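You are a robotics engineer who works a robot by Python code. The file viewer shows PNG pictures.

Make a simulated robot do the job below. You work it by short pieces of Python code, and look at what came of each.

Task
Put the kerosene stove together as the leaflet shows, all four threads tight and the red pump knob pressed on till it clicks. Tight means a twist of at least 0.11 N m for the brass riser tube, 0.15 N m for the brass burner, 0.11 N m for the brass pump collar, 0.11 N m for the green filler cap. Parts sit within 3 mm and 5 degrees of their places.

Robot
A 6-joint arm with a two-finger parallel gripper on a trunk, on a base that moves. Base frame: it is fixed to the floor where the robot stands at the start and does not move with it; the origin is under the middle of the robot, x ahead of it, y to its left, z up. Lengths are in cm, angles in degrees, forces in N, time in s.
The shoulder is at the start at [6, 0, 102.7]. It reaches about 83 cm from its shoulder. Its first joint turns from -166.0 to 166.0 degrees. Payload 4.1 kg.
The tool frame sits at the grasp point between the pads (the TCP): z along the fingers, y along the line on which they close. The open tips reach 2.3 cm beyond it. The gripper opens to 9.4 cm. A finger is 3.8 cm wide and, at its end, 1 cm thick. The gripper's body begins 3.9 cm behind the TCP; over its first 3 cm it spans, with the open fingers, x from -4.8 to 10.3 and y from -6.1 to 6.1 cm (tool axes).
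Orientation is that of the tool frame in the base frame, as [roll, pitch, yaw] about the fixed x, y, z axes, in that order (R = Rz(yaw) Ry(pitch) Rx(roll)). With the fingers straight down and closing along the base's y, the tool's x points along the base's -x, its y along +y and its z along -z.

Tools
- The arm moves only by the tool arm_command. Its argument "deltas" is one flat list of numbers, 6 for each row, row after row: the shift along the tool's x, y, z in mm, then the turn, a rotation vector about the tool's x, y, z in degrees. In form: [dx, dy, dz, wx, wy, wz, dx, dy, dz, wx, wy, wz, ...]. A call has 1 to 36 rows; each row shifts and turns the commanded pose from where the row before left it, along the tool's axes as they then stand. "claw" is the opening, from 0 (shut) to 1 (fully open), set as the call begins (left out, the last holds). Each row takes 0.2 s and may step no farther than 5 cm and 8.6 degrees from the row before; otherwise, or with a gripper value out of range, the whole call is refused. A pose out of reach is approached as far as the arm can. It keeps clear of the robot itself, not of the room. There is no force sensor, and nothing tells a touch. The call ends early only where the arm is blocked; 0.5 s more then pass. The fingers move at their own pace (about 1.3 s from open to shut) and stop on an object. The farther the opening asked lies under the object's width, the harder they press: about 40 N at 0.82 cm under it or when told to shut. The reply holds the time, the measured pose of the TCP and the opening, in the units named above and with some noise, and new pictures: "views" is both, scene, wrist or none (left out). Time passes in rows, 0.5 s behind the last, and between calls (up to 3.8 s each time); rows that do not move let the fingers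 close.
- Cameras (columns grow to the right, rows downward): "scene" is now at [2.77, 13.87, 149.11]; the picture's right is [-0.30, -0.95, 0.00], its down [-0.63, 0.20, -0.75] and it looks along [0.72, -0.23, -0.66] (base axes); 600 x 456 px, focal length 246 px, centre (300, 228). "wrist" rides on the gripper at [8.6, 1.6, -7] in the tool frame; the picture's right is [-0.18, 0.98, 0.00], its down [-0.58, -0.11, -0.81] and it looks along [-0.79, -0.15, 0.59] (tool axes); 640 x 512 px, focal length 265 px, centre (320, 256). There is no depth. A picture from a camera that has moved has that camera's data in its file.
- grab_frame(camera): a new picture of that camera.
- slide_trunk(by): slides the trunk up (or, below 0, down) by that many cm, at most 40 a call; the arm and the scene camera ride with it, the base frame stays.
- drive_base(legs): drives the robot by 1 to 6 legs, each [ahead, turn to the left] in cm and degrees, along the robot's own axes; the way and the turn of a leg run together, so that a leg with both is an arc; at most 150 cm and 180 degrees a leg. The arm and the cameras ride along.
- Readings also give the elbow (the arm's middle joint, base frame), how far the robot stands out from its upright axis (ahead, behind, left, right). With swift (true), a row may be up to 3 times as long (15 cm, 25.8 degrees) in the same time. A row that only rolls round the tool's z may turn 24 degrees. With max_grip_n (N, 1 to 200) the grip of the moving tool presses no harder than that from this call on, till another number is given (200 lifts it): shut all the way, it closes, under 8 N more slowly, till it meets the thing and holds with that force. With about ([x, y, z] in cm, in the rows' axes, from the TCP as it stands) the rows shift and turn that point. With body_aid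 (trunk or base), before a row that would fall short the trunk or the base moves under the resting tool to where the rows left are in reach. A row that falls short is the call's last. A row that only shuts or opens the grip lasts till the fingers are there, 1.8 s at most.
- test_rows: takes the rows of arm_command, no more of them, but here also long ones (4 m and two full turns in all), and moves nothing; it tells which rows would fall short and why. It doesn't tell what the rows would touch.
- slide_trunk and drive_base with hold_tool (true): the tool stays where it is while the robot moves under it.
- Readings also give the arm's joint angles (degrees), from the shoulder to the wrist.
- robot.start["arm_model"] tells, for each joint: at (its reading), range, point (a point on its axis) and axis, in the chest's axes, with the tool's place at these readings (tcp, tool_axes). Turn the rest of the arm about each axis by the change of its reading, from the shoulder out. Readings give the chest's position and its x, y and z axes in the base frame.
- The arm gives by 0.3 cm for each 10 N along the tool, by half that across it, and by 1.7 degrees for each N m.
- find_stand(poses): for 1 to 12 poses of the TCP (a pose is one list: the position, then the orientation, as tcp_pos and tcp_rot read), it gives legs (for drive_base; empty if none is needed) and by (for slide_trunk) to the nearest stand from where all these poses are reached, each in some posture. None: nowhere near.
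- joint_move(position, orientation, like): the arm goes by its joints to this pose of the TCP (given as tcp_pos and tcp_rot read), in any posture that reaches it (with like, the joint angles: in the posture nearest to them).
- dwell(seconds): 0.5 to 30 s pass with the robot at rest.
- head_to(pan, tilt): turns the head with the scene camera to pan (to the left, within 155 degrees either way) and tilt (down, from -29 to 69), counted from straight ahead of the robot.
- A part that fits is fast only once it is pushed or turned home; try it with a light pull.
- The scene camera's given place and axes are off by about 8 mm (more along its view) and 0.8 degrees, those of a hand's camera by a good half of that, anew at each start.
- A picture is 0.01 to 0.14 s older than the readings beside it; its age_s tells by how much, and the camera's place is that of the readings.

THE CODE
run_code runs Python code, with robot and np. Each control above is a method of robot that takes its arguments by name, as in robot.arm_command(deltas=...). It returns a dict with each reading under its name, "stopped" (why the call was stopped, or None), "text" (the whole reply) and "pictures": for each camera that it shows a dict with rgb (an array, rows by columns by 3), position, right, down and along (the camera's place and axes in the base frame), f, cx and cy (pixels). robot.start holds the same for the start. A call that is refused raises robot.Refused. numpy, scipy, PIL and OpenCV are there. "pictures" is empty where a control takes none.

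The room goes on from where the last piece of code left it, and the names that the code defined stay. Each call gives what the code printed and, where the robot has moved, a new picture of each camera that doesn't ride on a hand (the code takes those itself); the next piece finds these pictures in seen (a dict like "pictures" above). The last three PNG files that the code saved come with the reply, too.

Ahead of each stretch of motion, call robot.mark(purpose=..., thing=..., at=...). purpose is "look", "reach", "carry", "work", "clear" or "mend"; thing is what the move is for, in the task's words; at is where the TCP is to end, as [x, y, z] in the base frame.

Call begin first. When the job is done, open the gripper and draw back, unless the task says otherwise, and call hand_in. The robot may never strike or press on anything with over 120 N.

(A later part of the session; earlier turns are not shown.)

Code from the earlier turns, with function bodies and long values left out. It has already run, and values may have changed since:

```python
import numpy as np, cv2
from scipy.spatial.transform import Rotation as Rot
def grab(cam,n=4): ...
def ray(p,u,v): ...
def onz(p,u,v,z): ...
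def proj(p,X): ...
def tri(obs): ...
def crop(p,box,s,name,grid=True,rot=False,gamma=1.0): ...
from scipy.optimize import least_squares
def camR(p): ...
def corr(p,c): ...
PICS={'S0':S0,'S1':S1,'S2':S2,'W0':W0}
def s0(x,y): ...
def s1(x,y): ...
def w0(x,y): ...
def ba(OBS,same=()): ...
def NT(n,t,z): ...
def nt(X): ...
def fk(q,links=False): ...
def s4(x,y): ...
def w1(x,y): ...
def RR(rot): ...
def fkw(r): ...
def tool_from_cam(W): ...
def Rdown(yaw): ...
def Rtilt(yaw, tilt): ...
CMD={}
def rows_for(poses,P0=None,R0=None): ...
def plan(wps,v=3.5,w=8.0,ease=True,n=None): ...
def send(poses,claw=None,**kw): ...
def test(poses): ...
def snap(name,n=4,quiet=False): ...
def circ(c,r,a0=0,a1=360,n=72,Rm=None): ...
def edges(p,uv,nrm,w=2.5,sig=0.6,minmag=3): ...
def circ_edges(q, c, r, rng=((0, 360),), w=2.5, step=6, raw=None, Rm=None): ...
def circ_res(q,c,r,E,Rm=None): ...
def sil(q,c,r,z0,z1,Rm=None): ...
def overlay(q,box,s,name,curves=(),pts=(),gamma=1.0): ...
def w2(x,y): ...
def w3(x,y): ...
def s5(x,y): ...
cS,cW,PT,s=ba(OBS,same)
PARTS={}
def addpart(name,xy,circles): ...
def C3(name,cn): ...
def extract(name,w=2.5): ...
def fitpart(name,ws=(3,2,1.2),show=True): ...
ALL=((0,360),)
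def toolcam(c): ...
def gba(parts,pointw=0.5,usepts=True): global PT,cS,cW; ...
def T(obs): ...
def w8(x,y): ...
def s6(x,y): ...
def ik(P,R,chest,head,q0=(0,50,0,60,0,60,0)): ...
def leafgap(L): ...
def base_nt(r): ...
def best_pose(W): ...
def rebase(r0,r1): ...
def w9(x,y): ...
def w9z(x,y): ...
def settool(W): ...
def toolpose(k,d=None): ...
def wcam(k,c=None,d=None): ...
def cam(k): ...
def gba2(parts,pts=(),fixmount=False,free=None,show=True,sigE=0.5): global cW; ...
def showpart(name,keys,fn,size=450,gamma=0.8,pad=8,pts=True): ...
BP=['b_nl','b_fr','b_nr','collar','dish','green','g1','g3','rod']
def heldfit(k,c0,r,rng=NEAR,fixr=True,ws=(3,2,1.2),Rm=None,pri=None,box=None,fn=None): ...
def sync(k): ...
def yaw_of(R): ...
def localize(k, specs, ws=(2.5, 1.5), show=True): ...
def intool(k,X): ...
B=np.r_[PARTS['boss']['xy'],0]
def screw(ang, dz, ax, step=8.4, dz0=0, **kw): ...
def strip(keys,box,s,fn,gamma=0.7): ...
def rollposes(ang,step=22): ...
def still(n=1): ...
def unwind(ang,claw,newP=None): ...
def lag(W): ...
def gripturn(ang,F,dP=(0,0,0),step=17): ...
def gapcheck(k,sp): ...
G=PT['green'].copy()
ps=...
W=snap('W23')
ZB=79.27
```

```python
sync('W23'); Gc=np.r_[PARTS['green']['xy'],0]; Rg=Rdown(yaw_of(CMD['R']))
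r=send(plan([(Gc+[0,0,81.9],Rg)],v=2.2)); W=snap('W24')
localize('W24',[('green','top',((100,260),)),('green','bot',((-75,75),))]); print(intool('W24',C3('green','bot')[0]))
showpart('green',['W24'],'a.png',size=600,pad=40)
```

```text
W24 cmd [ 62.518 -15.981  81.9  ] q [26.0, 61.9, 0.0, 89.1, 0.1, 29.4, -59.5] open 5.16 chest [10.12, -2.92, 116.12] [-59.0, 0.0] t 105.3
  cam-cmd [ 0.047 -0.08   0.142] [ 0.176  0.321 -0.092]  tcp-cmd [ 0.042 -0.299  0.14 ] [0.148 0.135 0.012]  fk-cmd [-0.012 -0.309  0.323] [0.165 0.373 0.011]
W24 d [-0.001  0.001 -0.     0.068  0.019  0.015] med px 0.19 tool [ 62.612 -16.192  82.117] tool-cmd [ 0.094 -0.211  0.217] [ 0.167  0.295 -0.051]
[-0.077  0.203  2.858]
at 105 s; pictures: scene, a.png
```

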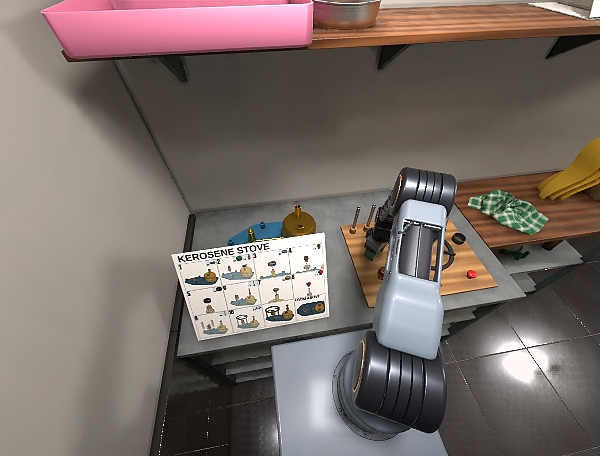

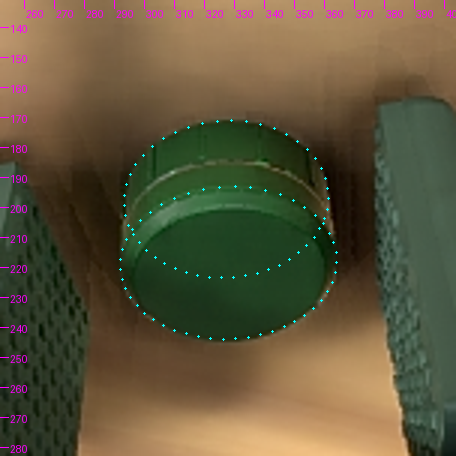

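```python
def closeat(P,F,R=None):
    R=CMD['R'].copy() if R is None else R
    return send([(np.array(P,float),R)]*3+[(np.array(P,float),R)]*3,claw=0,max_grip_n=F)
sync('W24'); r=closeat(Gc+[0,0,81.92],25); W=snap('W25')
hg=heldfit('W25',[0,0,2.66],1.706,((-60,60),),pri=np.array([1,1,0.05]),fn='a.png'); print(hg, heldfit('W25',[0,0,2.66-1.474],1.687,((120,240),),pri=np.array([1,1,0.05])))
```

```text
W25 cmd [ 62.518 -15.981  81.92 ] q [25.8, 62.2, 0.0, 89.3, 0.1, 28.8, -59.2] open 3.3 chest [10.11, -2.92, 116.12] [-59.0, 0.0] t 106.7
  cam-cmd [-0.11   0.181 -0.247] [-0.079  0.042 -0.104]  tcp-cmd [-0.038  0.001 -0.26 ] [-0.019 -0.161  0.063]  fk-cmd [-0.117 -0.103 -0.02 ] [-0.033 -0.017 -0.038]
(array([-0.087, -0.008,  2.659]), 1.706, np.float64(0.027)) (array([-0.242, -0.046,  1.194]), 1.687, np.float64(0.206))
at 107 s; pictures: scene, a.png
```

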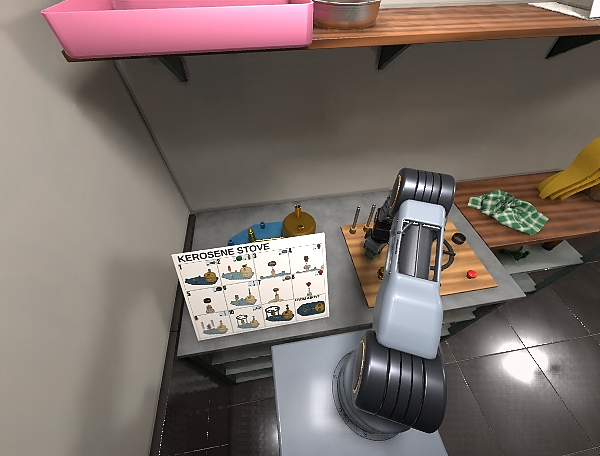

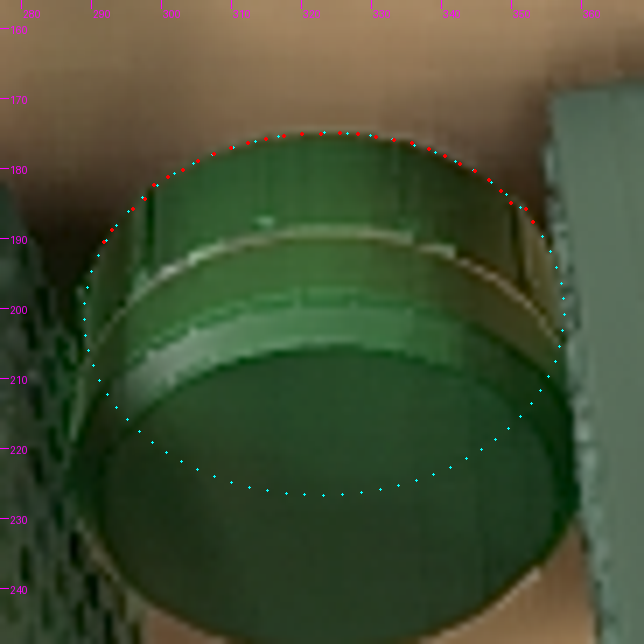

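```python
def heldrigid(k,name,ref,c0,specs,ws=(3,2,1.2),Rm=None,pri=(1,1,1),fn=None,show=True):
    tc=toolcam(cW); tc['rgb']=PICS[k]['rgb']; c=np.array(c0,float); P=PARTS[name]
    up=np.array([0,0,-1.]) if Rm is None else Rm[:,2]
    off={cn:up*(P['c'][cn][0]-P['c'][ref][0]) for cn,_ in specs}
    for w in ws:
        Es=[(cn,circ_edges(tc,c+off[cn],P['c'][cn][1],rng,w=w,raw=PICS[k],step=4,Rm=Rm)) for cn,rng in specs]
        f=lambda x: np.r_[np.concatenate([circ_res(tc,x+off[cn],P['c'][cn][1],E,Rm)/0.25 for cn,E in Es if len(E)]),(x-c0)/np.array(pri)*2]
        s=least_squares(f,c,loss='soft_l1'); c=s.x
    if fn:
        cs=[circ(c+off[cn],P['c'][cn][1],Rm=Rm) for cn,_ in specs]; uv=proj(tc,np.concatenate(cs)); m=(uv.max(0)+uv.min(0))/2; h=int((uv.max(0)-uv.min(0)).max()/2+12)
        overlay(tc,(m[0]-h,m[1]-h,m[0]+h,m[1]+h),max(1,int(350/h)),fn,cs,[E for _,E in Es if len(E)],gamma=0.7)
    if show: print(k,name,'in tool',c,'sd',2*np.sqrt(np.diag(np.linalg.inv(s.jac.T@s.jac))),'med',round(0.25*np.median(np.abs(s.fun)),3))
    return c
sp=[('bot',((-70,65),)),('top',((125,235),))]
heldrigid('W24','green','bot',[-0.08,0.2,2.86],sp); heldrigid('W25','green','bot',[0,0,2.55],sp,fn='a.png')
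crop(PICS['W25'],(0,0,640,330),2,'b.png')
```

```text
W24 green in tool [-0.017  0.219  2.776] sd [0.022 0.01  0.026] med 0.181
W25 green in tool [0.08  0.024 2.421] sd [0.02  0.01  0.023] med 0.182
at 107 s; pictures: a.png, b.png
```

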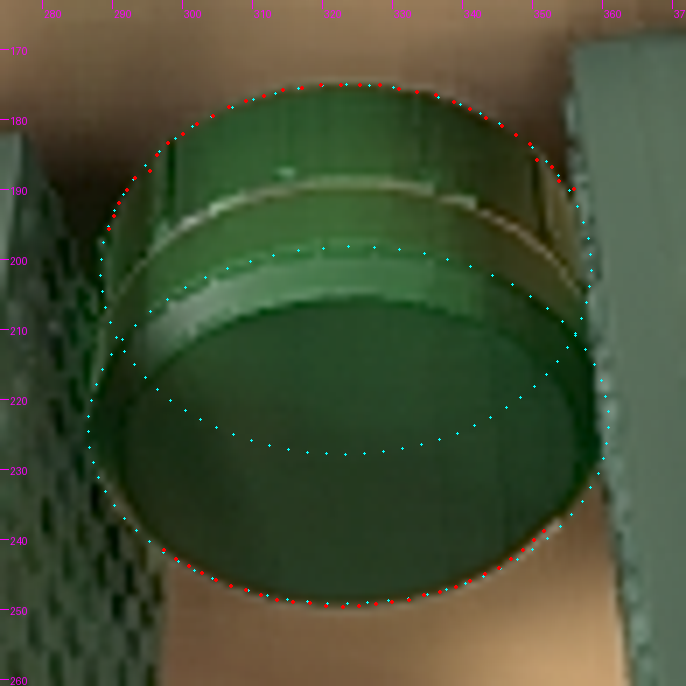

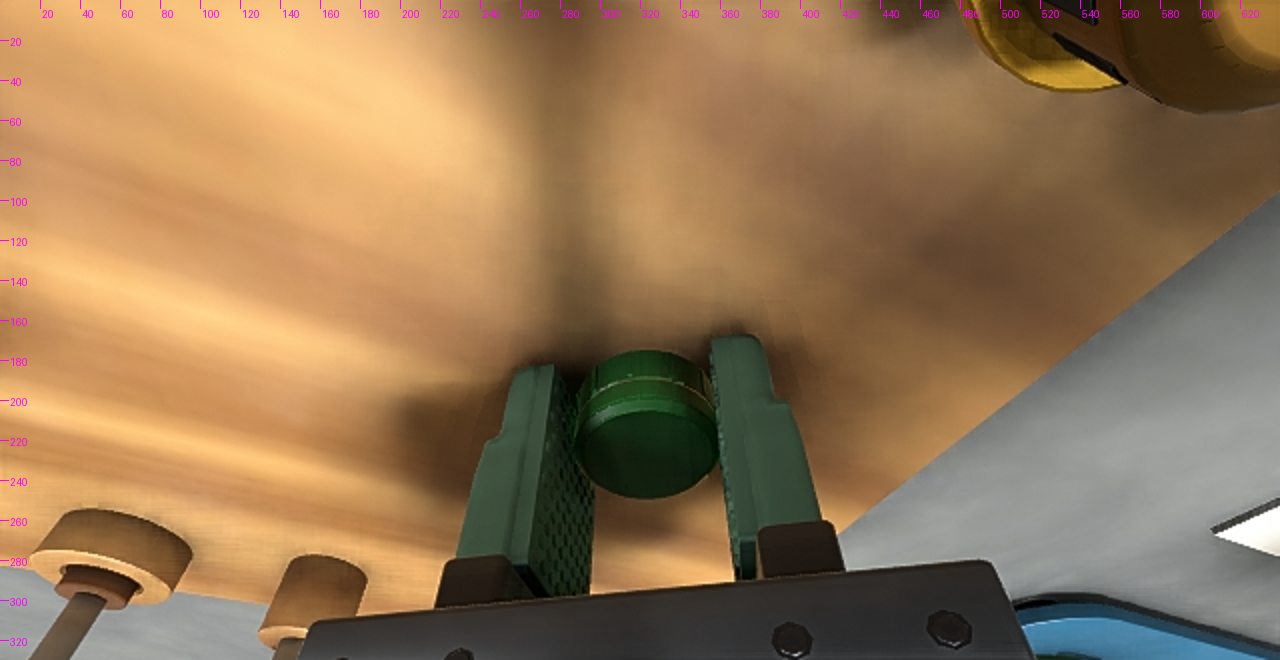

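```python
hg=np.array([0.03,0.015,2.48])
CMD['P']=CMD['P']+[-0.04,0,-0.08]
robot.mark(purpose='carry',thing='green filler cap',at=[68.1,12.2,92.3])
ps=plan([(Gc+[0,0,89],Rdown(228)),(NT(63,-17,99),Rdown(250)),(NT(68,-4,101),Rdown(280)),(np.array([68.1,12.2,99.5]),Rdown(300))],v=4); test(ps)
r=send(ps); W=snap('W26')
crop(W,(0,0,640,330),2,'a.png')
```

```text
every row is in reach
W26 cmd [68.1 12.2 99.5] q [-6.4, 46.1, 0.0, 82.2, 0.0, 51.6, -104.7] open 3.3 chest [10.12, -2.91, 116.12] [-59.0, 0.0] t 109.9
  cam-cmd [-0.224  0.217 -0.285] [ 0.043 -0.029 -0.023]  tcp-cmd [-0.21 -0.04 -0.06] [ 0.05  -0.087 -0.   ]  fk-cmd [-0.242 -0.034 -0.086] [ 0.019 -0.086 -0.015]
at 110 s; pictures: scene, a.png
```

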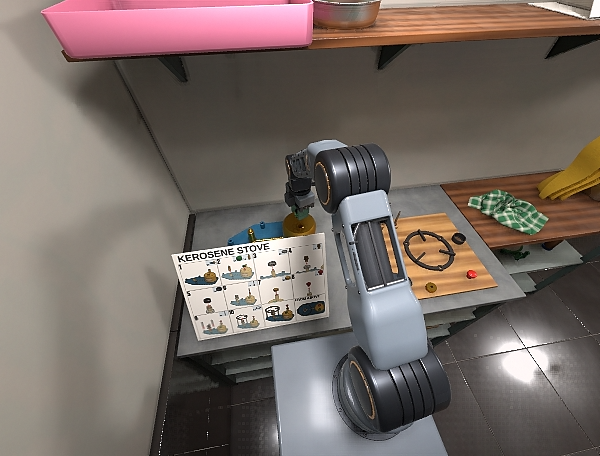

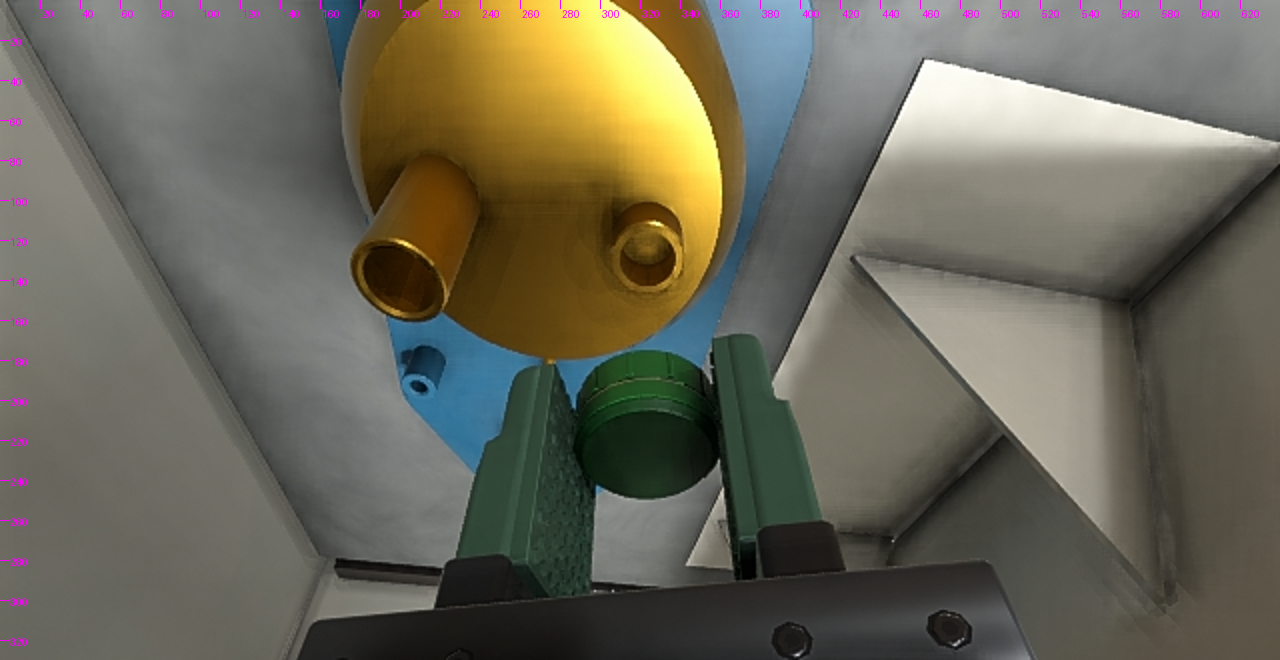

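```python
fill=T([w8(707,697),('W9',378.5,159.5),('W26',323.5,127.5)]); pump=T([w8(630,1039),('W26',200.5,139.3),('W0',480+437/5,30+1256/5)])
addpart('fill',fill,{'out':[fill[2],1.22],'base':[88.6,1.22]}); addpart('pump',pump,{'out':[pump[2],1.22],'base':[88.6,1.22]})
PARTS['fill']['spec']=[('W26','out',((80,280),)),('W8','out',((100,260),)),('W26','base',((-75,75),)),('W8','base',((-75,75),))]
PARTS['pump']['spec']=[('W26','out',((80,280),)),('W8','out',((80,280),)),('W0','out',((80,280),)),('W26','base',((-75,75),)),('W8','base',((-75,75),))]
fitpart('fill',ws=(3,2,1.2)); fitpart('pump',ws=(3,2,1.2))
showpart(['fill','pump'],[['W8','W26'],['W8','W26']],'a.png')
Fc=np.r_[PARTS['fill']['xy'],0]; CMD['P']=CMD['P']+[-0.12,0.02,-0.08]
Rg=Rdown(355); ps=plan([(Fc+[0,0,PARTS['fill']['c']['out'][0]+1.6]-Rg@hg,Rg)],v=2); test(ps); print(ps[-1][0])
```

```text
[67.798 12.099 89.862] [68.856  1.344 89.862] [array([-0.7, -1.2]), array([0.4, 1.3]), array([0.6, 0.8])]
[74.384 12.912 93.594] [75.488  1.116 93.594] [array([-0.2,  0.1]), array([ 0.1, -0.3]), array([ 0.2, -0. ])]
fill [67.849 12.06 ] {'out': [89.77, 1.134], 'base': [88.661, 1.123]} med px 0.269
pump [74.549 13.384] {'out': [93.143, 1.204], 'base': [88.58, 1.492]} med px 0.325
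every row is in reach
[67.82  12.078 93.85 ]
at 110 s; pictures: scene, a.png
```

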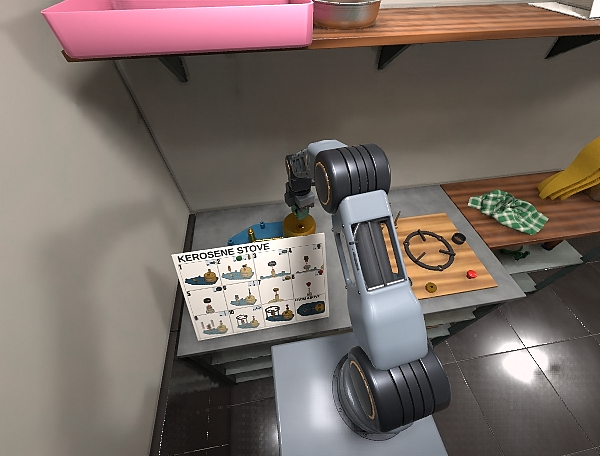

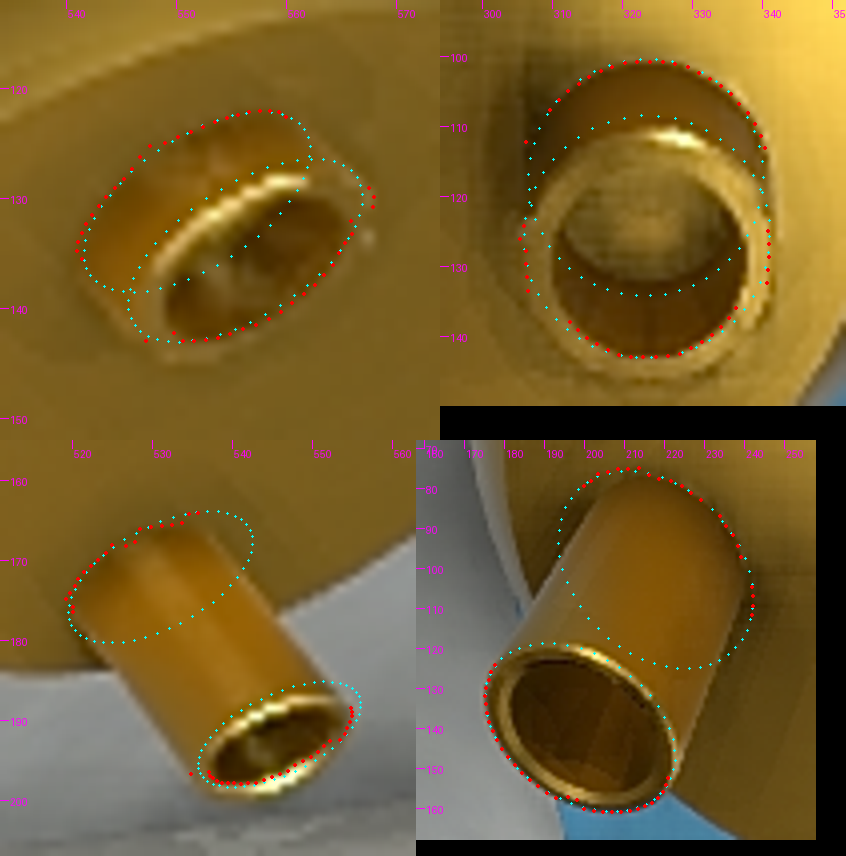

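```python
r=send(plan([(np.array([67.84,12.12,94.1]),Rg)],v=2)); W=snap('W27')
crop(W,(0,0,640,330),2,'a.png'); strip(['W26','W27'],(285,95,365,205),8,'b.png')
```

```text
W27 cmd [67.84 12.12 94.1 ] q [-6.4, 51.9, 0.0, 81.8, -0.6, 46.3, -159.1] open 3.3 chest [10.12, -2.91, 116.11] [-59.0, 0.0] t 112.1
  cam-cmd [ 0.091  0.279 -0.116] [-0.378 -0.207 -0.208]  tcp-cmd [ 0.01  0.   -0.06] [-0.516 -0.155 -0.201]  fk-cmd [-0.004 -0.101  0.061] [-0.428 -0.107 -0.2  ]
at 112 s; pictures: scene, a.png, b.png
```

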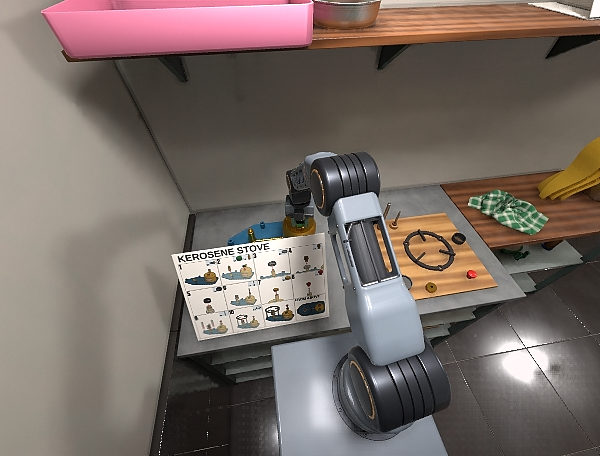

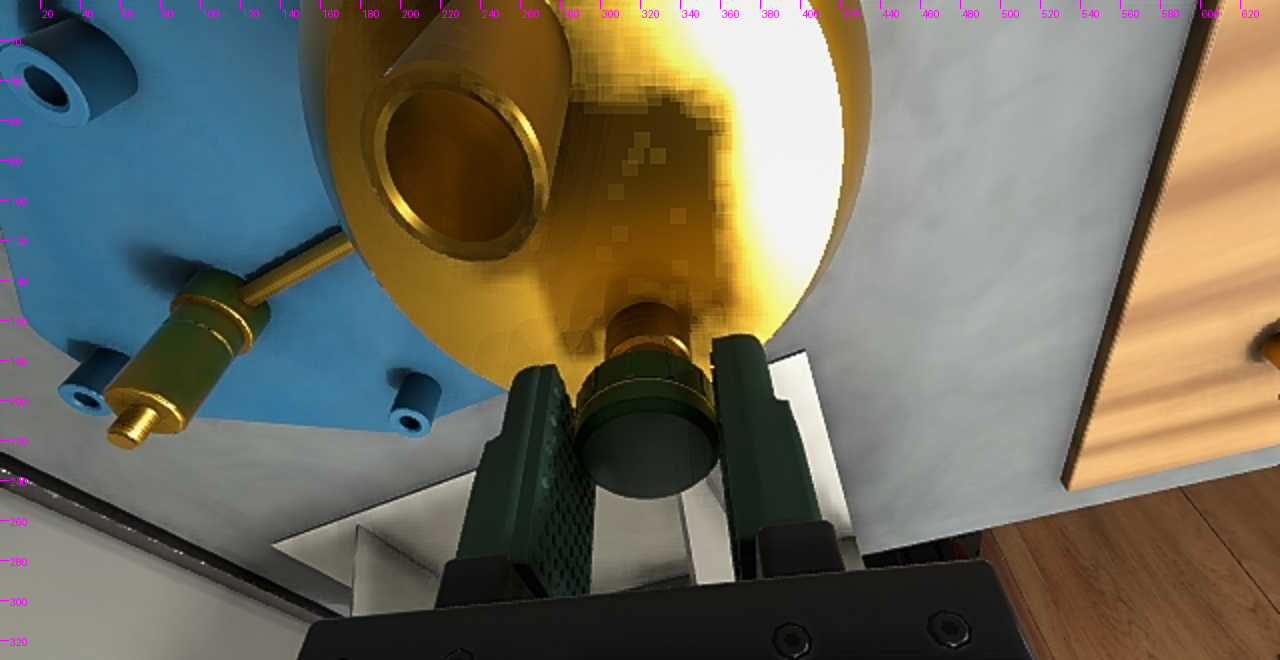

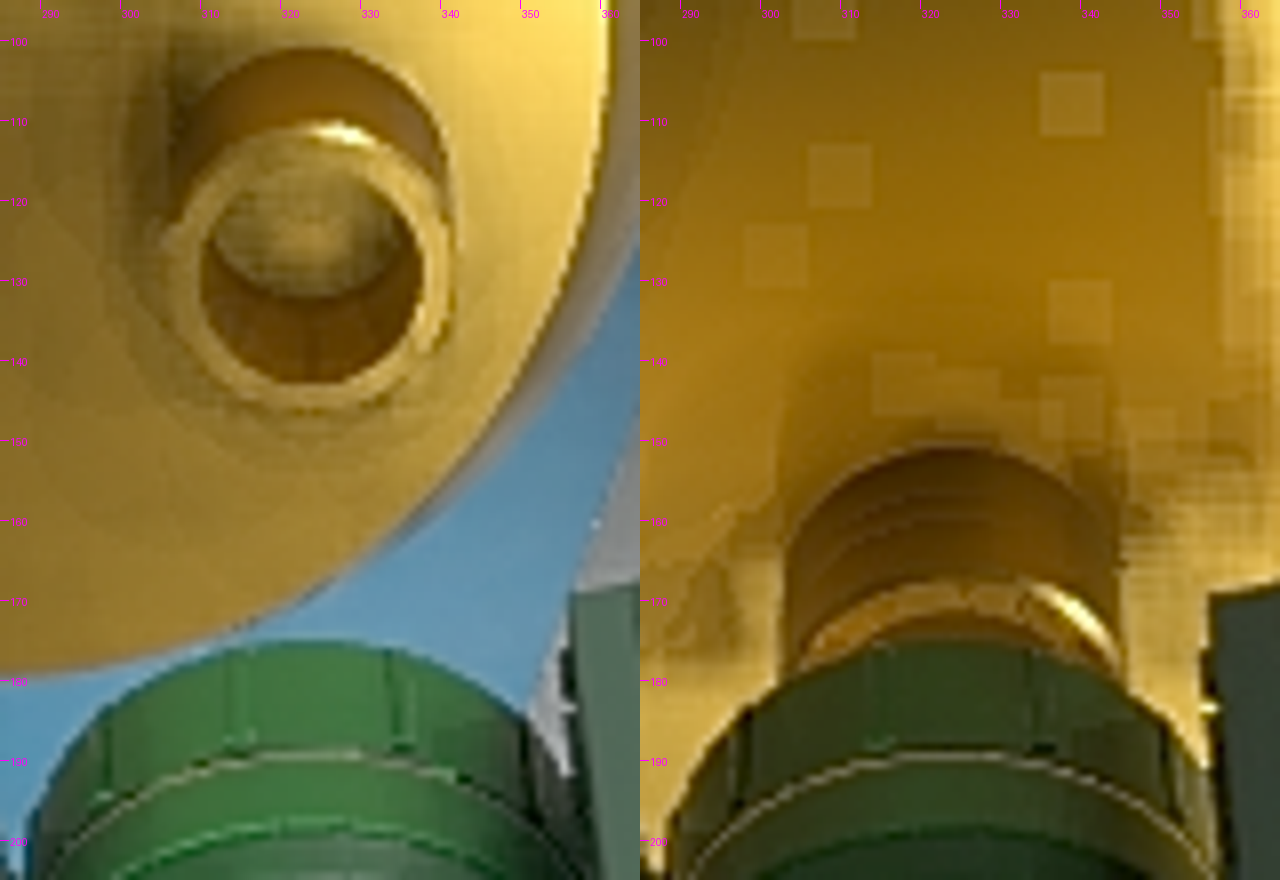

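```python
addpart('fill',[67.85,12.15],{'in':[90.05,0.9],'base':[88.65,1.16]})
PARTS['fill']['spec']=[('W26','in',((95,265),)),('W26','base',((-70,70),)),('W27','base',((-65,65),)),('W27','in',((-35,35),))]
addpart('pump',[74.42,12.95],{'out':[93.6,1.2],'in':[93.55,0.95]})
PARTS['pump']['spec']=[('W26','out',((100,260),)),('W27','out',((100,260),)),('W26','in',((-70,70),)),('W27','in',((-70,70),))]
for n in('sL','sN','sF'): PARTS[n]['c']['out']=[82.0,0.98]
PARTS['sL']['spec']=[('W9','out',ALL),('W11','out',ALL),('W12','out',ALL),('W15','out',ALL),('W16','out',ALL),('W19','out',ALL),('W17','out',ALL),('W27','out',((-80,80),))]
PARTS['sF']['spec']=[('W10','out',((-80,80),)),('W16','out',ALL),('W19','out',ALL),('W21','out',ALL),('W27','out',((-80,80),)),('W26','out',((-80,80),))]
PARTS['sN']['spec']=[('W9','out',((-80,80),)),('W10','out',((-80,80),)),('W21','out',ALL),('W27','out',((-80,80),)),('W20','out',ALL)]
PARTS['boss']['spec']=PARTS['boss']['spec'][:4]+[(k,'top',((-75,75),)) for k in('W12','W16','W17','W19')]
for n in('fill','pump','sL','sN','sF'): fitpart(n,ws=(3,2,1.5))
extract('boss',1.5)
ST=['boss','sL','sN','sF','fill','pump']
gba2(['ring','grate','riser','green']+ST,BP,show=False)
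for n in ST: extract(n,1.2)
gba2(['ring','grate','riser','green']+ST,BP)
showpart(['fill','pump','sN'],[['W8','W26','W27'],['W8','W26','W27'],['W20','W21','W27']],'a.png')
print(intool('W27',C3('fill','in')[0]))
```

```text
fill [67.822 12.095] {'in': [90.094, 0.899], 'base': [88.74, 1.176]} med px 0.041
pump [74.373 13.03 ] {'out': [93.604, 1.186], 'in': [93.509, 0.968]} med px 0.291
sL [67.375 39.473] {'out': [82.06, 0.997]} med px 0.12
sN [61.831 25.798] {'out': [82.118, 0.999]} med px 0.252
sF [76.439 27.896] {'out': [82.038, 0.97]} med px 0.352
cW [ 0.027  0.189  0.112 -0.232  0.115 -0.458] sd [0.046 0.036 0.031 0.016 0.082 0.065] cam in tool [ 8.959  1.477 -7.343] finger [1.87  2.315 0.076] rms 0.362
{'W0': [0.0, -0.01, 0.0, -0.0, 0.02, 0.02], 'W1': [0.01, 0.01, 0.02, -0.02, 0.04, -0.02], 'W10': [0.01, 0.01, 0.01, -0.05, 0.04, -0.01], 'W11': [-0.0, 0.0, 0.0, -0.03, -0.03, 0.02], 'W12': [0.01, 0.0, 0.01, -0.03, -0.03, 0.06], 'W15': [-0.0, 0.0, 0.0, -0.0, -0.0, -0.01], 'W16': [-0.0, -0.0, 0.02, 0.06, -0.01, 0.02], 'W17': [0.0, 0.0, 0.01, -0.0, -0.0, -0.0], 'W19': [-0.01, -0.01, -0.03, 0.05, 0.04, 0.05], 'W2': [-0.02, -0.02, 0.0, 0.05, -0.03, 0.02], 'W20': [0.0, -0.0, -0.0, 0.01, 0.02, -0.04], 'W21': [0.0, 0.01, 0.0, -0.03, -0.01, -0.07], 'W23': [-0.0, -0.0, -0.0, 0.03, -0.01, 0.01], 'W26': [-0.01, -0.01, -0.01, 0.01, 0.01, -0.04], 'W27': [-0.01, 0.01, 0.01, -0.0, -0.03, -0.0], 'W3': [0.01, -0.0, -0.01, -0.01, 0.04, -0.03], 'W4': [0.0, -0.01, 0.01, 0.01, -0.04, -0.02], 'W5': [-0.0, -0.0, -0.0, 0.02, -0.0, -0.0], 'W8': [0.0, 0.02, -0.01, -0.07, 0.03, 0.01], 'W9': [-0.0, -0.0, -0.02, -0.0, -0.04, 0.03]}
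ring [ 68.796 -51.681] {'top': [81.296, 2.343], 'bot': [79.392, 2.303], 'hole': [79.336, 1.587]}
grate [ 64.165 -38.305] {'out': [80.009, 9.177], 'in': [80.024, 7.797]}
riser [ 76.571 -49.628] {'bot': [79.35, 1.235], 'stud': [86.03, 0.385]}
green [ 62.5   -15.984] {'top': [80.766, 1.698], 'bot': [79.3, 1.705]}
boss [68.537 31.044] {'top': [81.317, 1.477], 'stud': [82.374, 0.406]}
sL [67.353 39.458] {'out': [82.105, 0.999]}
sN [61.804 25.8  ] {'out': [82.112, 0.996]}
sF [76.427 27.871] {'out': [82.056, 0.981]}
fill [67.838 12.057] {'in': [90.124, 0.898], 'base': [88.757, 1.169]}
pump [74.399 12.994] {'out': [93.642, 1.185], 'in': [93.481, 0.949]}
[-0.037  0.072  3.936]
at 112 s; pictures: a.png
```

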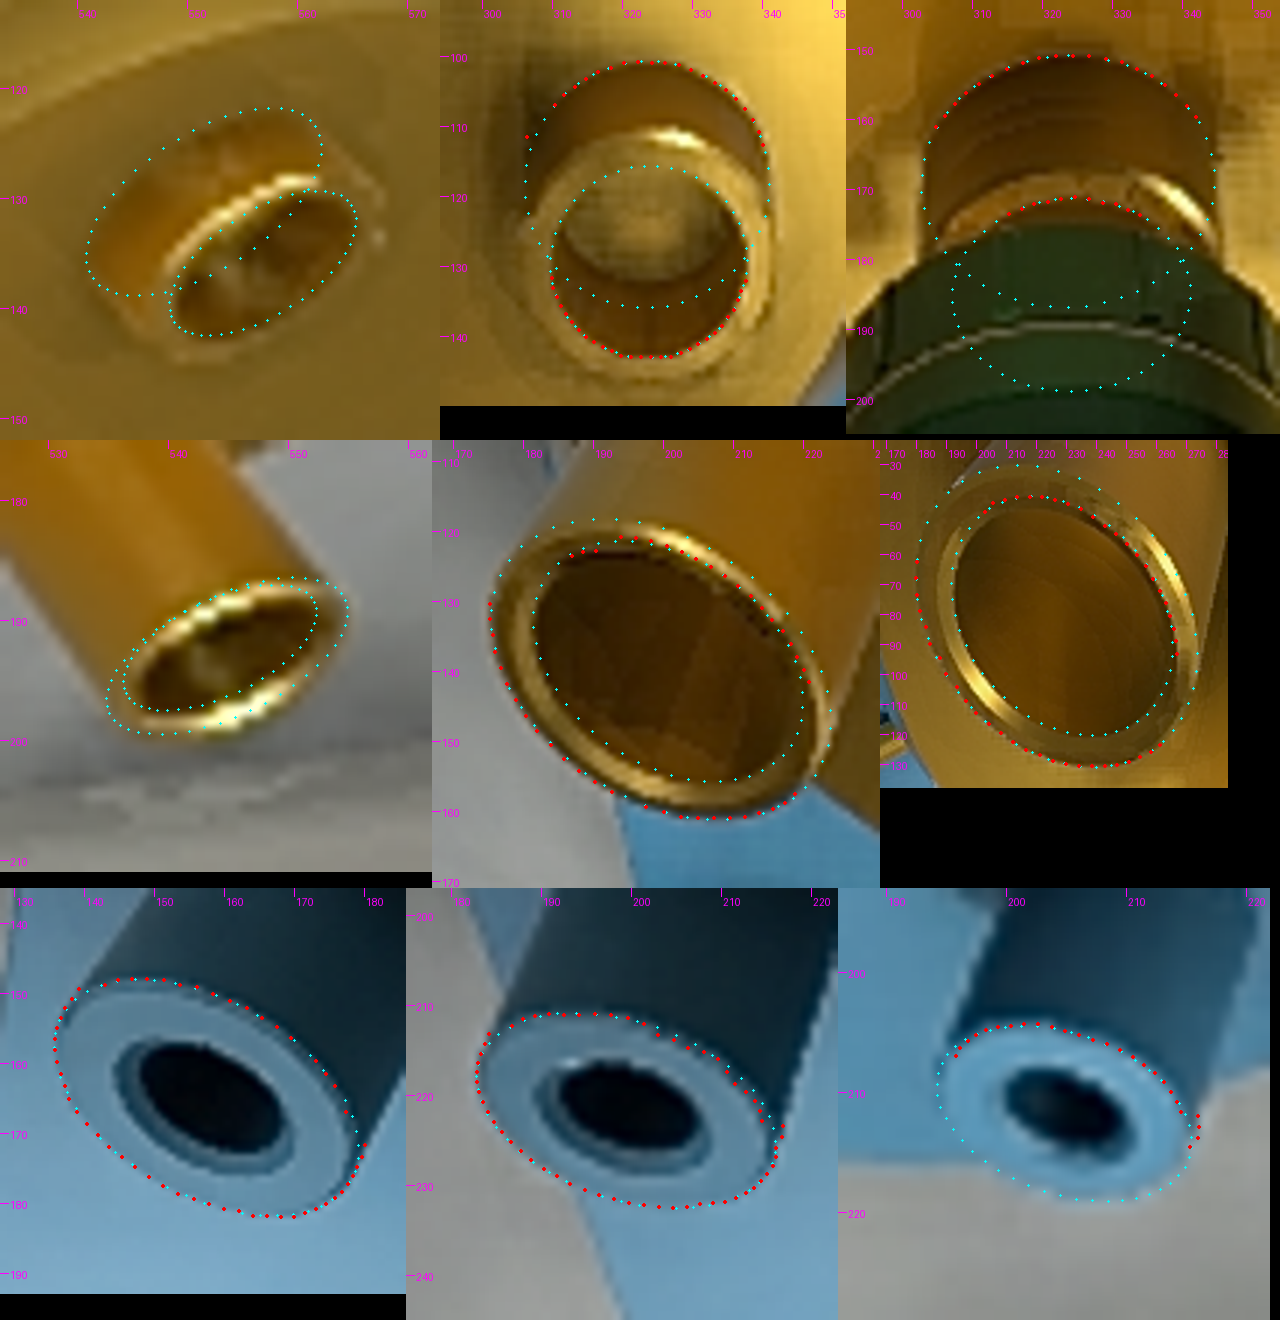

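```python
tc=toolcam(cW)
for nm,uv in {'carrier in':(412,259),'carrier out':(449,257),'finger step':(420,196),'finger top out':(441,255)}.items():
    o,d=ray(tc,*uv); print(nm,o+d*(1.95-o[0])/d[0],'(opening 5.2)')
hg=heldrigid('W27','green','bot',[0.05,0,2.45],sp); hg=heldrigid('W26','green','bot',[0.05,0,2.45],sp); hg=heldrigid('W25','green','bot',[0.05,0,2.45],sp,pri=(0.05,1,0.05))
Fc=np.r_[PARTS['fill']['xy'],0]; sync('W27'); Rg=Rdown(yaw_of(CMD['R']))
r=send(plan([(Fc+[0,0,90.35]-Rg@hg,Rg)],v=0.7)); W=snap('W28')
SF=[('pump','out',((100,260),)),('pump','in',((-70,70),)),('fill','base',((-50,50),)),('sN','out',((-80,80),)),('sL','out',((-80,80),))]
localize('W28',SF); print(intool('W28',C3('fill','in')[0]),hg)
showpart(['fill','pump'],[['W28'],['W28']],'a.png')
```

```text
carrier in [ 1.95   3.059 -2.622] (opening 5.2)
carrier out [ 1.95   4.116 -2.69 ] (opening 5.2)
finger step [1.95  3.884 0.074] (opening 5.2)
finger top out [ 1.95   3.915 -2.588] (opening 5.2)
W27 green in tool [0.101 0.034 2.381] sd [0.021 0.01  0.024] med 0.18
W26 green in tool [0.097 0.031 2.387] sd [0.021 0.01  0.025] med 0.173
W25 green in tool [0.102 0.034 2.386] sd [0.021 0.01  0.025] med 0.185
W28 cmd [67.74  12.099 92.736] q [-6.2, 53.2, 0.0, 81.9, 0.1, 44.7, -159.7] open 3.3 chest [10.12, -2.9, 116.12] [-59.0, 0.0] t 113.2
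  cam-cmd [ 0.075  0.248 -0.057] [ 0.095 -0.243 -0.013]  tcp-cmd [0.02  0.021 0.024] [-0.018 -0.199 -0.002]  fk-cmd [ 0.021 -0.123  0.172] [ 0.11  -0.165 -0.088]
W28 d [ 0.016  0.007 -0.012  0.009 -0.031 -0.027] med px 0.18 tool [67.788 12.117 92.755] tool-cmd [0.048 0.017 0.019] [ 0.091 -0.212 -0.037]
[0.047 0.06  2.631] [0.102 0.034 2.386]
at 113 s; pictures: scene, a.png
```

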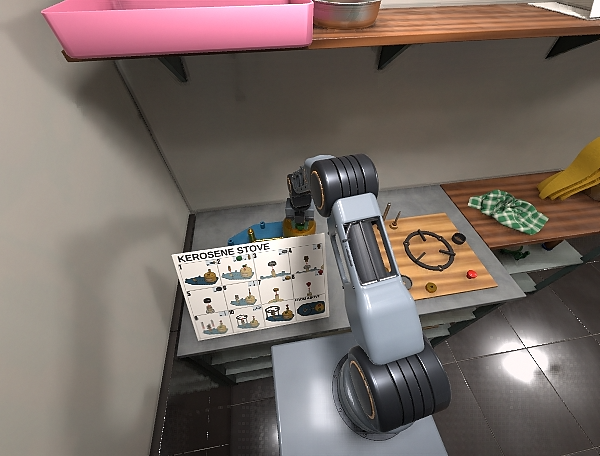

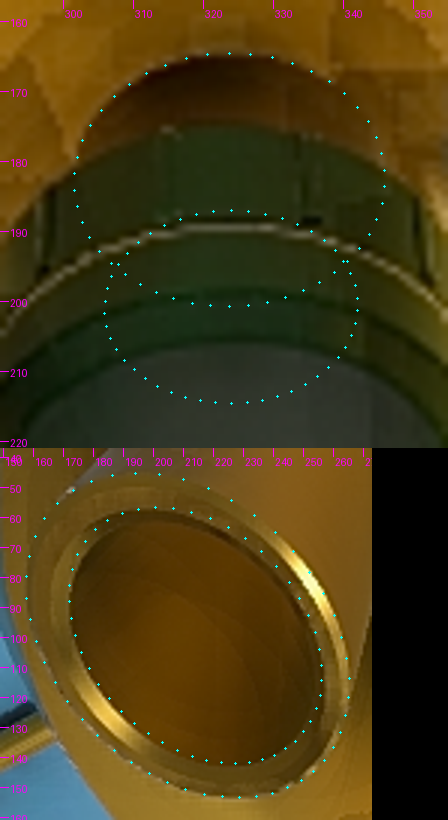

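```python
robot.mark(purpose='work',thing='green filler cap',at=[67.84,12.06,91.6])
r=send(plan([(CMD['P']+[-0.02,-0.02,-0.9],None)],n=4,ease=False)); W=snap('W29')
SF=[('pump','out',((100,260),)),('pump','in',((-70,70),)),('sN','out',((-80,80),)),('sL','out',((-80,80),))]
localize('W29',SF); print(intool('W29',C3('fill','in')[0])); heldrigid('W29','green','bot',hg,sp)
crop(W,(0,0,640,330),2,'a.png')
```

```text
W29 cmd [67.72  12.079 91.836] q [-6.3, 54.0, 0.0, 81.6, -0.1, 44.2, -159.6] open 3.3 chest [10.07, -2.93, 116.13] [-59.0, 0.0] t 114.2
  cam-cmd [0.104 0.119 0.289] [-0.012 -0.303 -0.036]  tcp-cmd [0.09  0.031 0.544] [-0.127 -0.29  -0.002]  fk-cmd [ 0.022 -0.078  0.509] [-0.013 -0.235  0.049]
W29 d [-0.007 -0.012 -0.011 -0.029  0.029 -0.1  ] med px 0.22 tool [67.763 12.133 92.183] tool-cmd [0.043 0.053 0.348] [-0.042 -0.298 -0.023]
[0.071 0.068 2.06 ]
W29 green in tool [0.139 0.035 2.392] sd [0.023 0.011 0.025] med 0.174
at 114 s; pictures: scene, a.png
```

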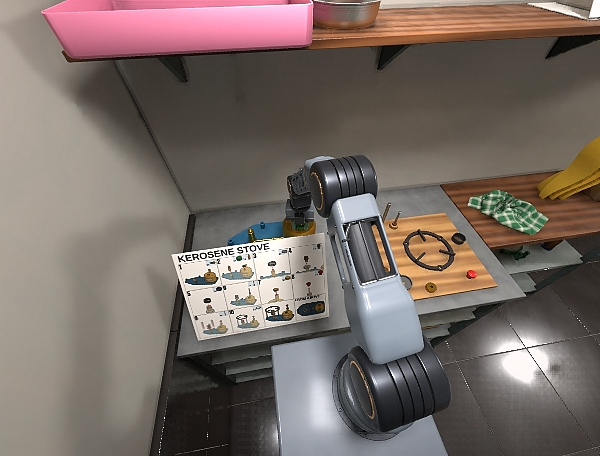

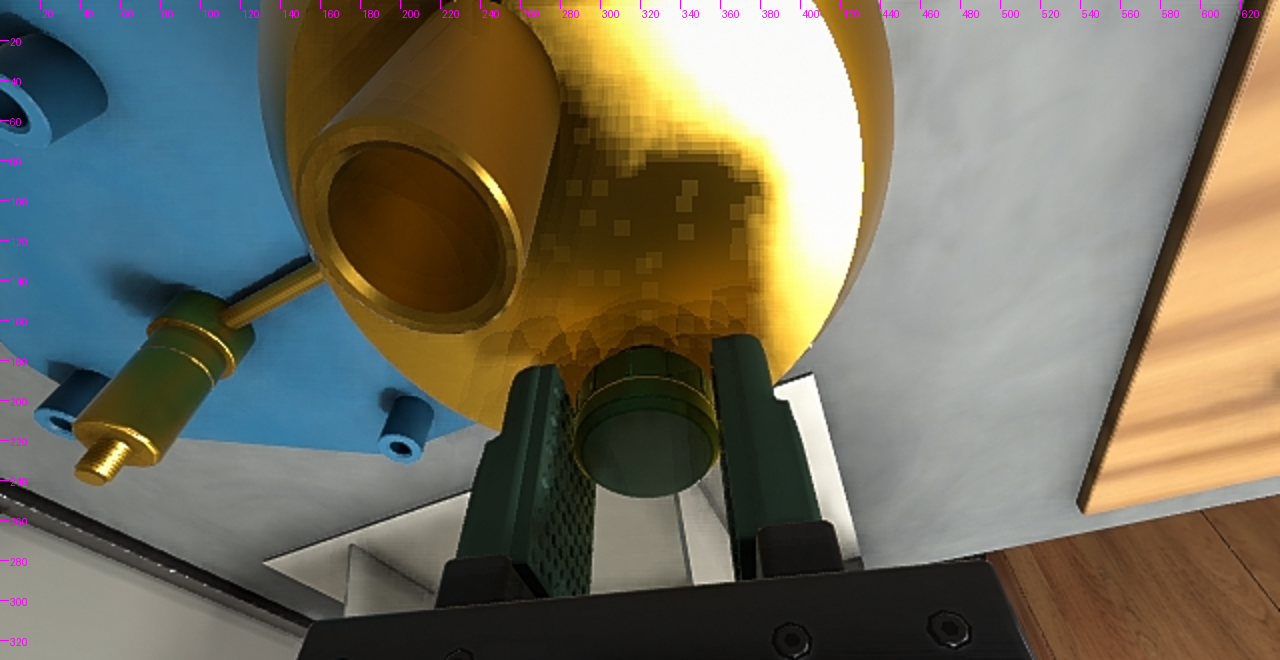

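```python
def rollabout(ang,ax,lift=0.0,step=15,feed=0.0,**kw):
    ax=np.array([ax[0],ax[1],0.]); n=int(np.ceil(abs(ang)/step))+1; wt=np.ones(n); wt[0]=wt[-1]=0.5; a=wt/wt.sum()*ang
    rows=[[0,0,-10*lift,0,0,0]] if lift else []
    for i,x in enumerate(a):
        rows.append([0,0,0,0,0,float(x)])
    r=robot.arm_command(deltas=[float(v) for row in rows for v in row],about=[float(v) for v in ax],**kw)
    A=CMD['P']+CMD['R']@(ax+[0,0,-lift]); CMD['R']=CMD['R']@Rot.from_rotvec([0,0,np.radians(ang)]).as_matrix(); CMD['P']=A-CMD['R']@ax; CMD['r']=r
    if r['stopped']: print('STOPPED',r['text'])
    return r
try: r=rollabout(328,[0.09,0.04],lift=0.1,max_grip_n=15)
except robot.Refused as e: print('refused',e); r=screw(328,0.1,[0.09,0.04],dz0=0.15,max_grip_n=15)
W=snap('W30'); print('lag',lag(W)); heldrigid('W30','green','bot',hg,sp)
crop(W,(0,0,640,330),2,'a.png'); strip(['W29','W30'],(280,160,370,255),7,'b.png',gamma=0.5)
```

```text
W30 cmd [67.708 12.026 91.936] q [-6.1, 54.0, 0.0, 81.8, 0.2, 43.9, 167.7] open 3.29 chest [10.13, -2.89, 116.12] [-59.0, 0.0] t 119.4
  cam-cmd [0.054 0.233 0.164] [ 0.252 -0.272  0.388]  tcp-cmd [0.162 0.044 0.104] [ 0.314 -0.176  0.399]  fk-cmd [ 0.07  -0.122  0.271] [ 0.196 -0.245  0.334]
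lag 0.388303099711612
W30 green in tool [0.141 0.039 2.357] sd [0.021 0.011 0.025] med 0.189
at 119 s; pictures: scene, a.png, b.png
```

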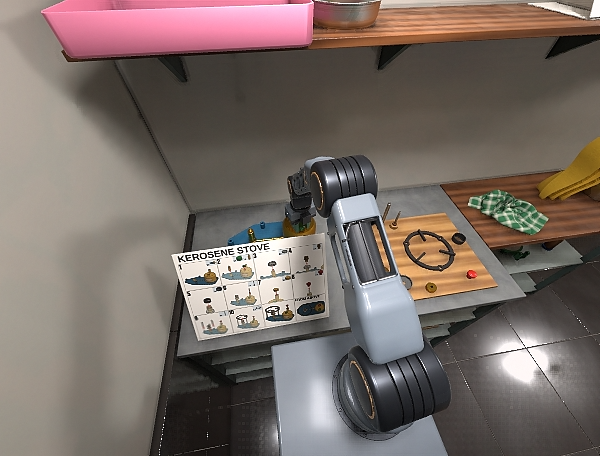

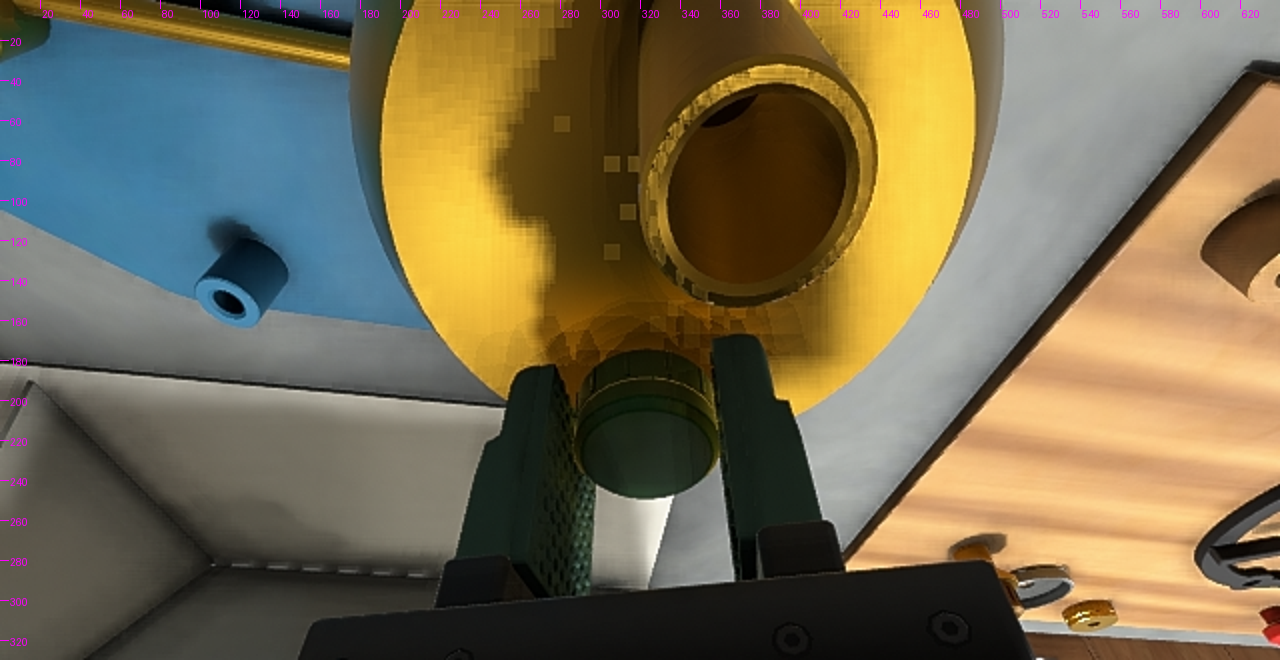

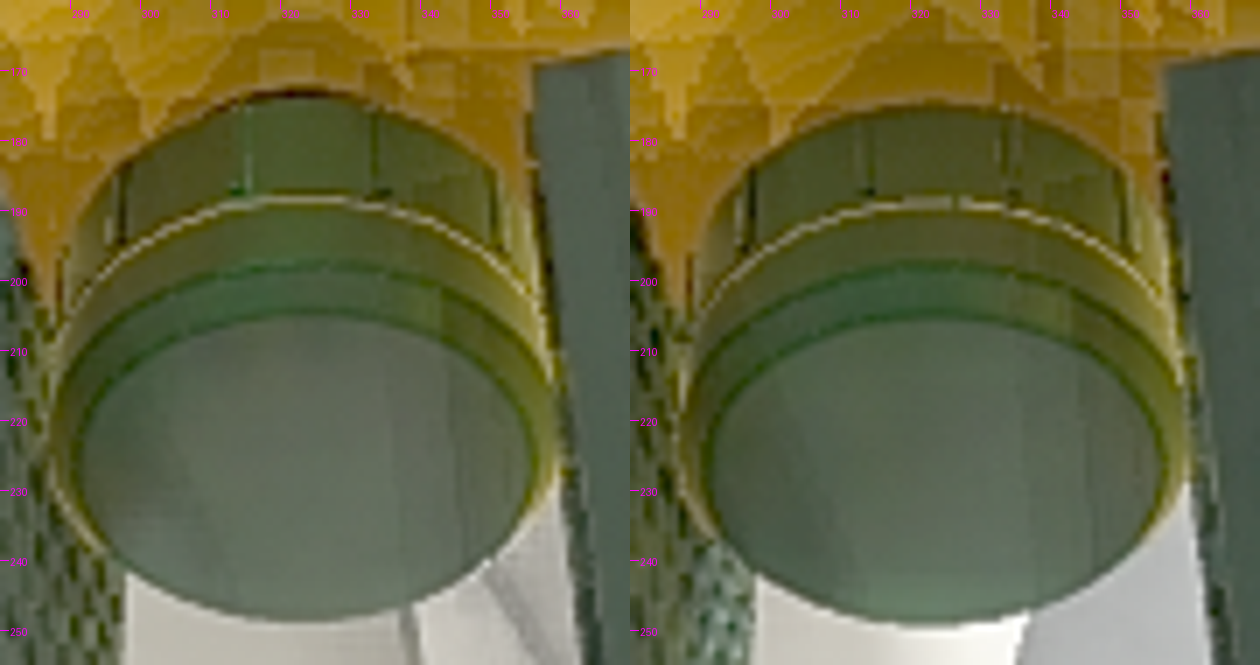

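```python
SF2=[('pump','out',ALL),('pump','in',((-70,70),)),('sN','out',ALL)]
def capz(k,SFx=SF2):
    localize(k,SFx,show=False); h=heldrigid(k,'green','bot',HG[0],sp,show=False); P,R=toolpose(k); f=intool(k,C3('fill','in')[0])
    # slide the fit along the view ray onto the neck's axis
    d=h-toolcam(cW)['position']; h2=h+d*(f[0]-h[0])/d[0]
    print(k,'tool',P,'cap',h,'axis',f,'cap bottom z',(P+R@h)[2].round(3),(P+R@h2)[2].round(3)); HG[0]=h
HG=[hg]
capz('W29',SF); capz('W30')
r=unwind(330,0.49,Fc+[-0.04,-0.03,92.3]); W=snap('W31'); print('lag',lag(W)); HG=[np.array([0.05,0,2.65])]; capz('W31',SF)
strip(['W30','W31'],(270,150,380,255),6,'b.png',gamma=0.5)
```

```text
W29 tool [67.76  12.138 92.17 ] cap [0.139 0.035 2.392] axis [0.074 0.073 2.046] cap bottom z 89.779 89.708
W30 tool [67.816 12.08  92.036] cap [0.141 0.039 2.358] axis [-0.001  0.034  1.911] cap bottom z 89.678 89.522
W31 cmd [67.798 12.027 92.3  ] q [-6.1, 53.9, 0.0, 81.7, 0.4, 44.3, -162.4] open 4.59 chest [10.11, -2.91, 116.11] [-59.0, 0.0] t 123.9
  cam-cmd [-0.069  0.239 -0.106] [ 0.266 -0.036  0.301]  tcp-cmd [-0.088 -0.067 -0.11 ] [0.305 0.084 0.398]  fk-cmd [-0.064 -0.095  0.042] [ 0.287 -0.022  0.297]
lag 0.301203805632995
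W31 tool [67.718 12.126 92.136] cap [0.145 0.018 2.543] axis [0.124 0.073 2.012] cap bottom z 89.593 89.569
at 124 s; pictures: scene, b.png
```

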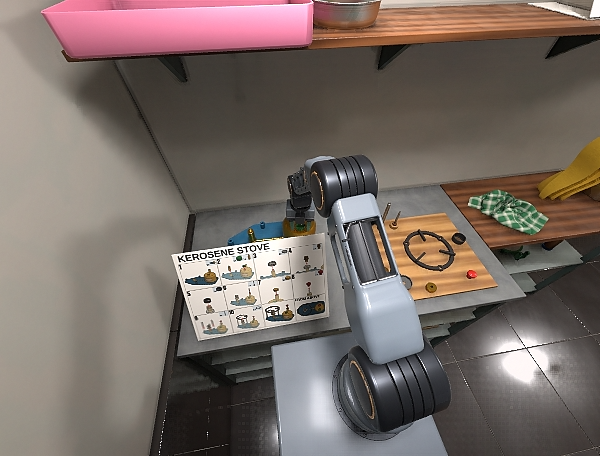

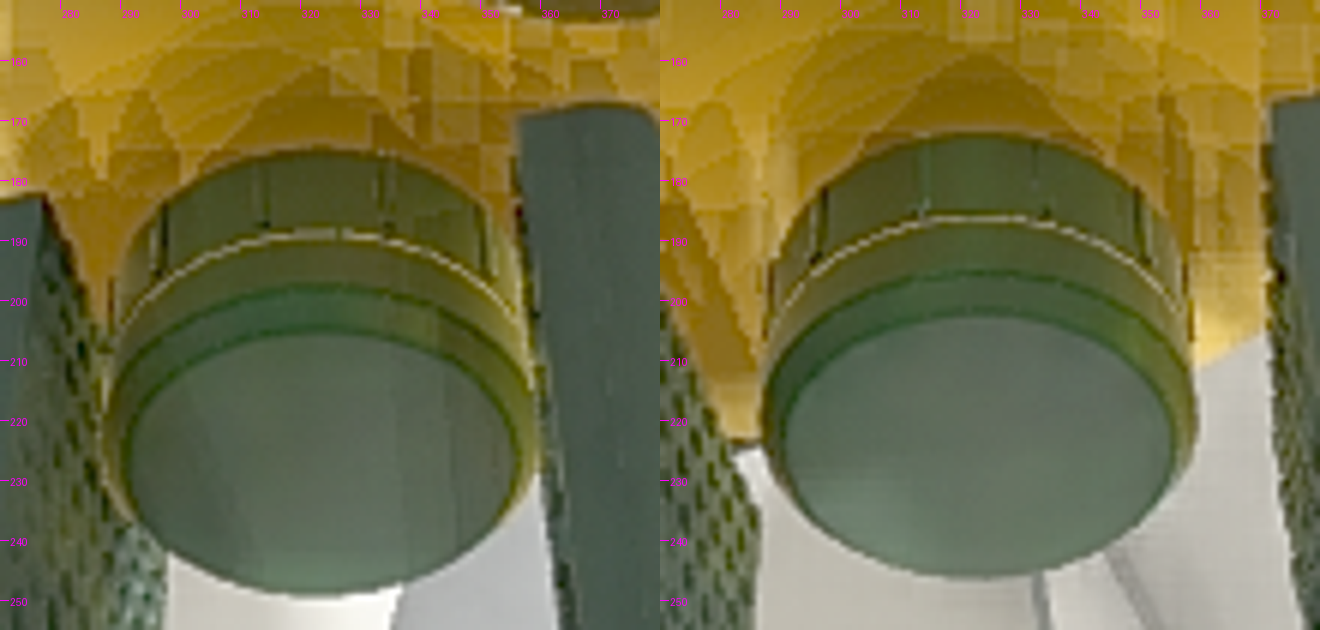

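```python
r=gripturn(330,12,(0.08,-0.05,-0.02)); W=snap('W32'); print('lag',lag(W)); capz('W32')
strip(['W31','W32'],(270,150,380,255),6,'b.png',gamma=0.5)
```

```text
W32 cmd [67.878 11.977 92.28 ] q [-6.1, 54.2, 0.0, 81.4, 0.4, 44.4, 167.6] open 3.37 chest [10.15, -2.87, 116.11] [-59.0, 0.0] t 130.1
  cam-cmd [-0.094  0.297 -0.282] [0.256 0.057 0.227]  tcp-cmd [-0.008  0.003 -0.1  ] [0.267 0.136 0.298]  fk-cmd [-0.062  0.001 -0.107] [0.243 0.094 0.298]
lag 0.22687885127878168
W32 tool [67.816 12.065 92.057] cap [0.096 0.031 2.487] axis [0.015 0.026 1.933] cap bottom z 89.57 89.479
at 130 s; pictures: scene, b.png
```

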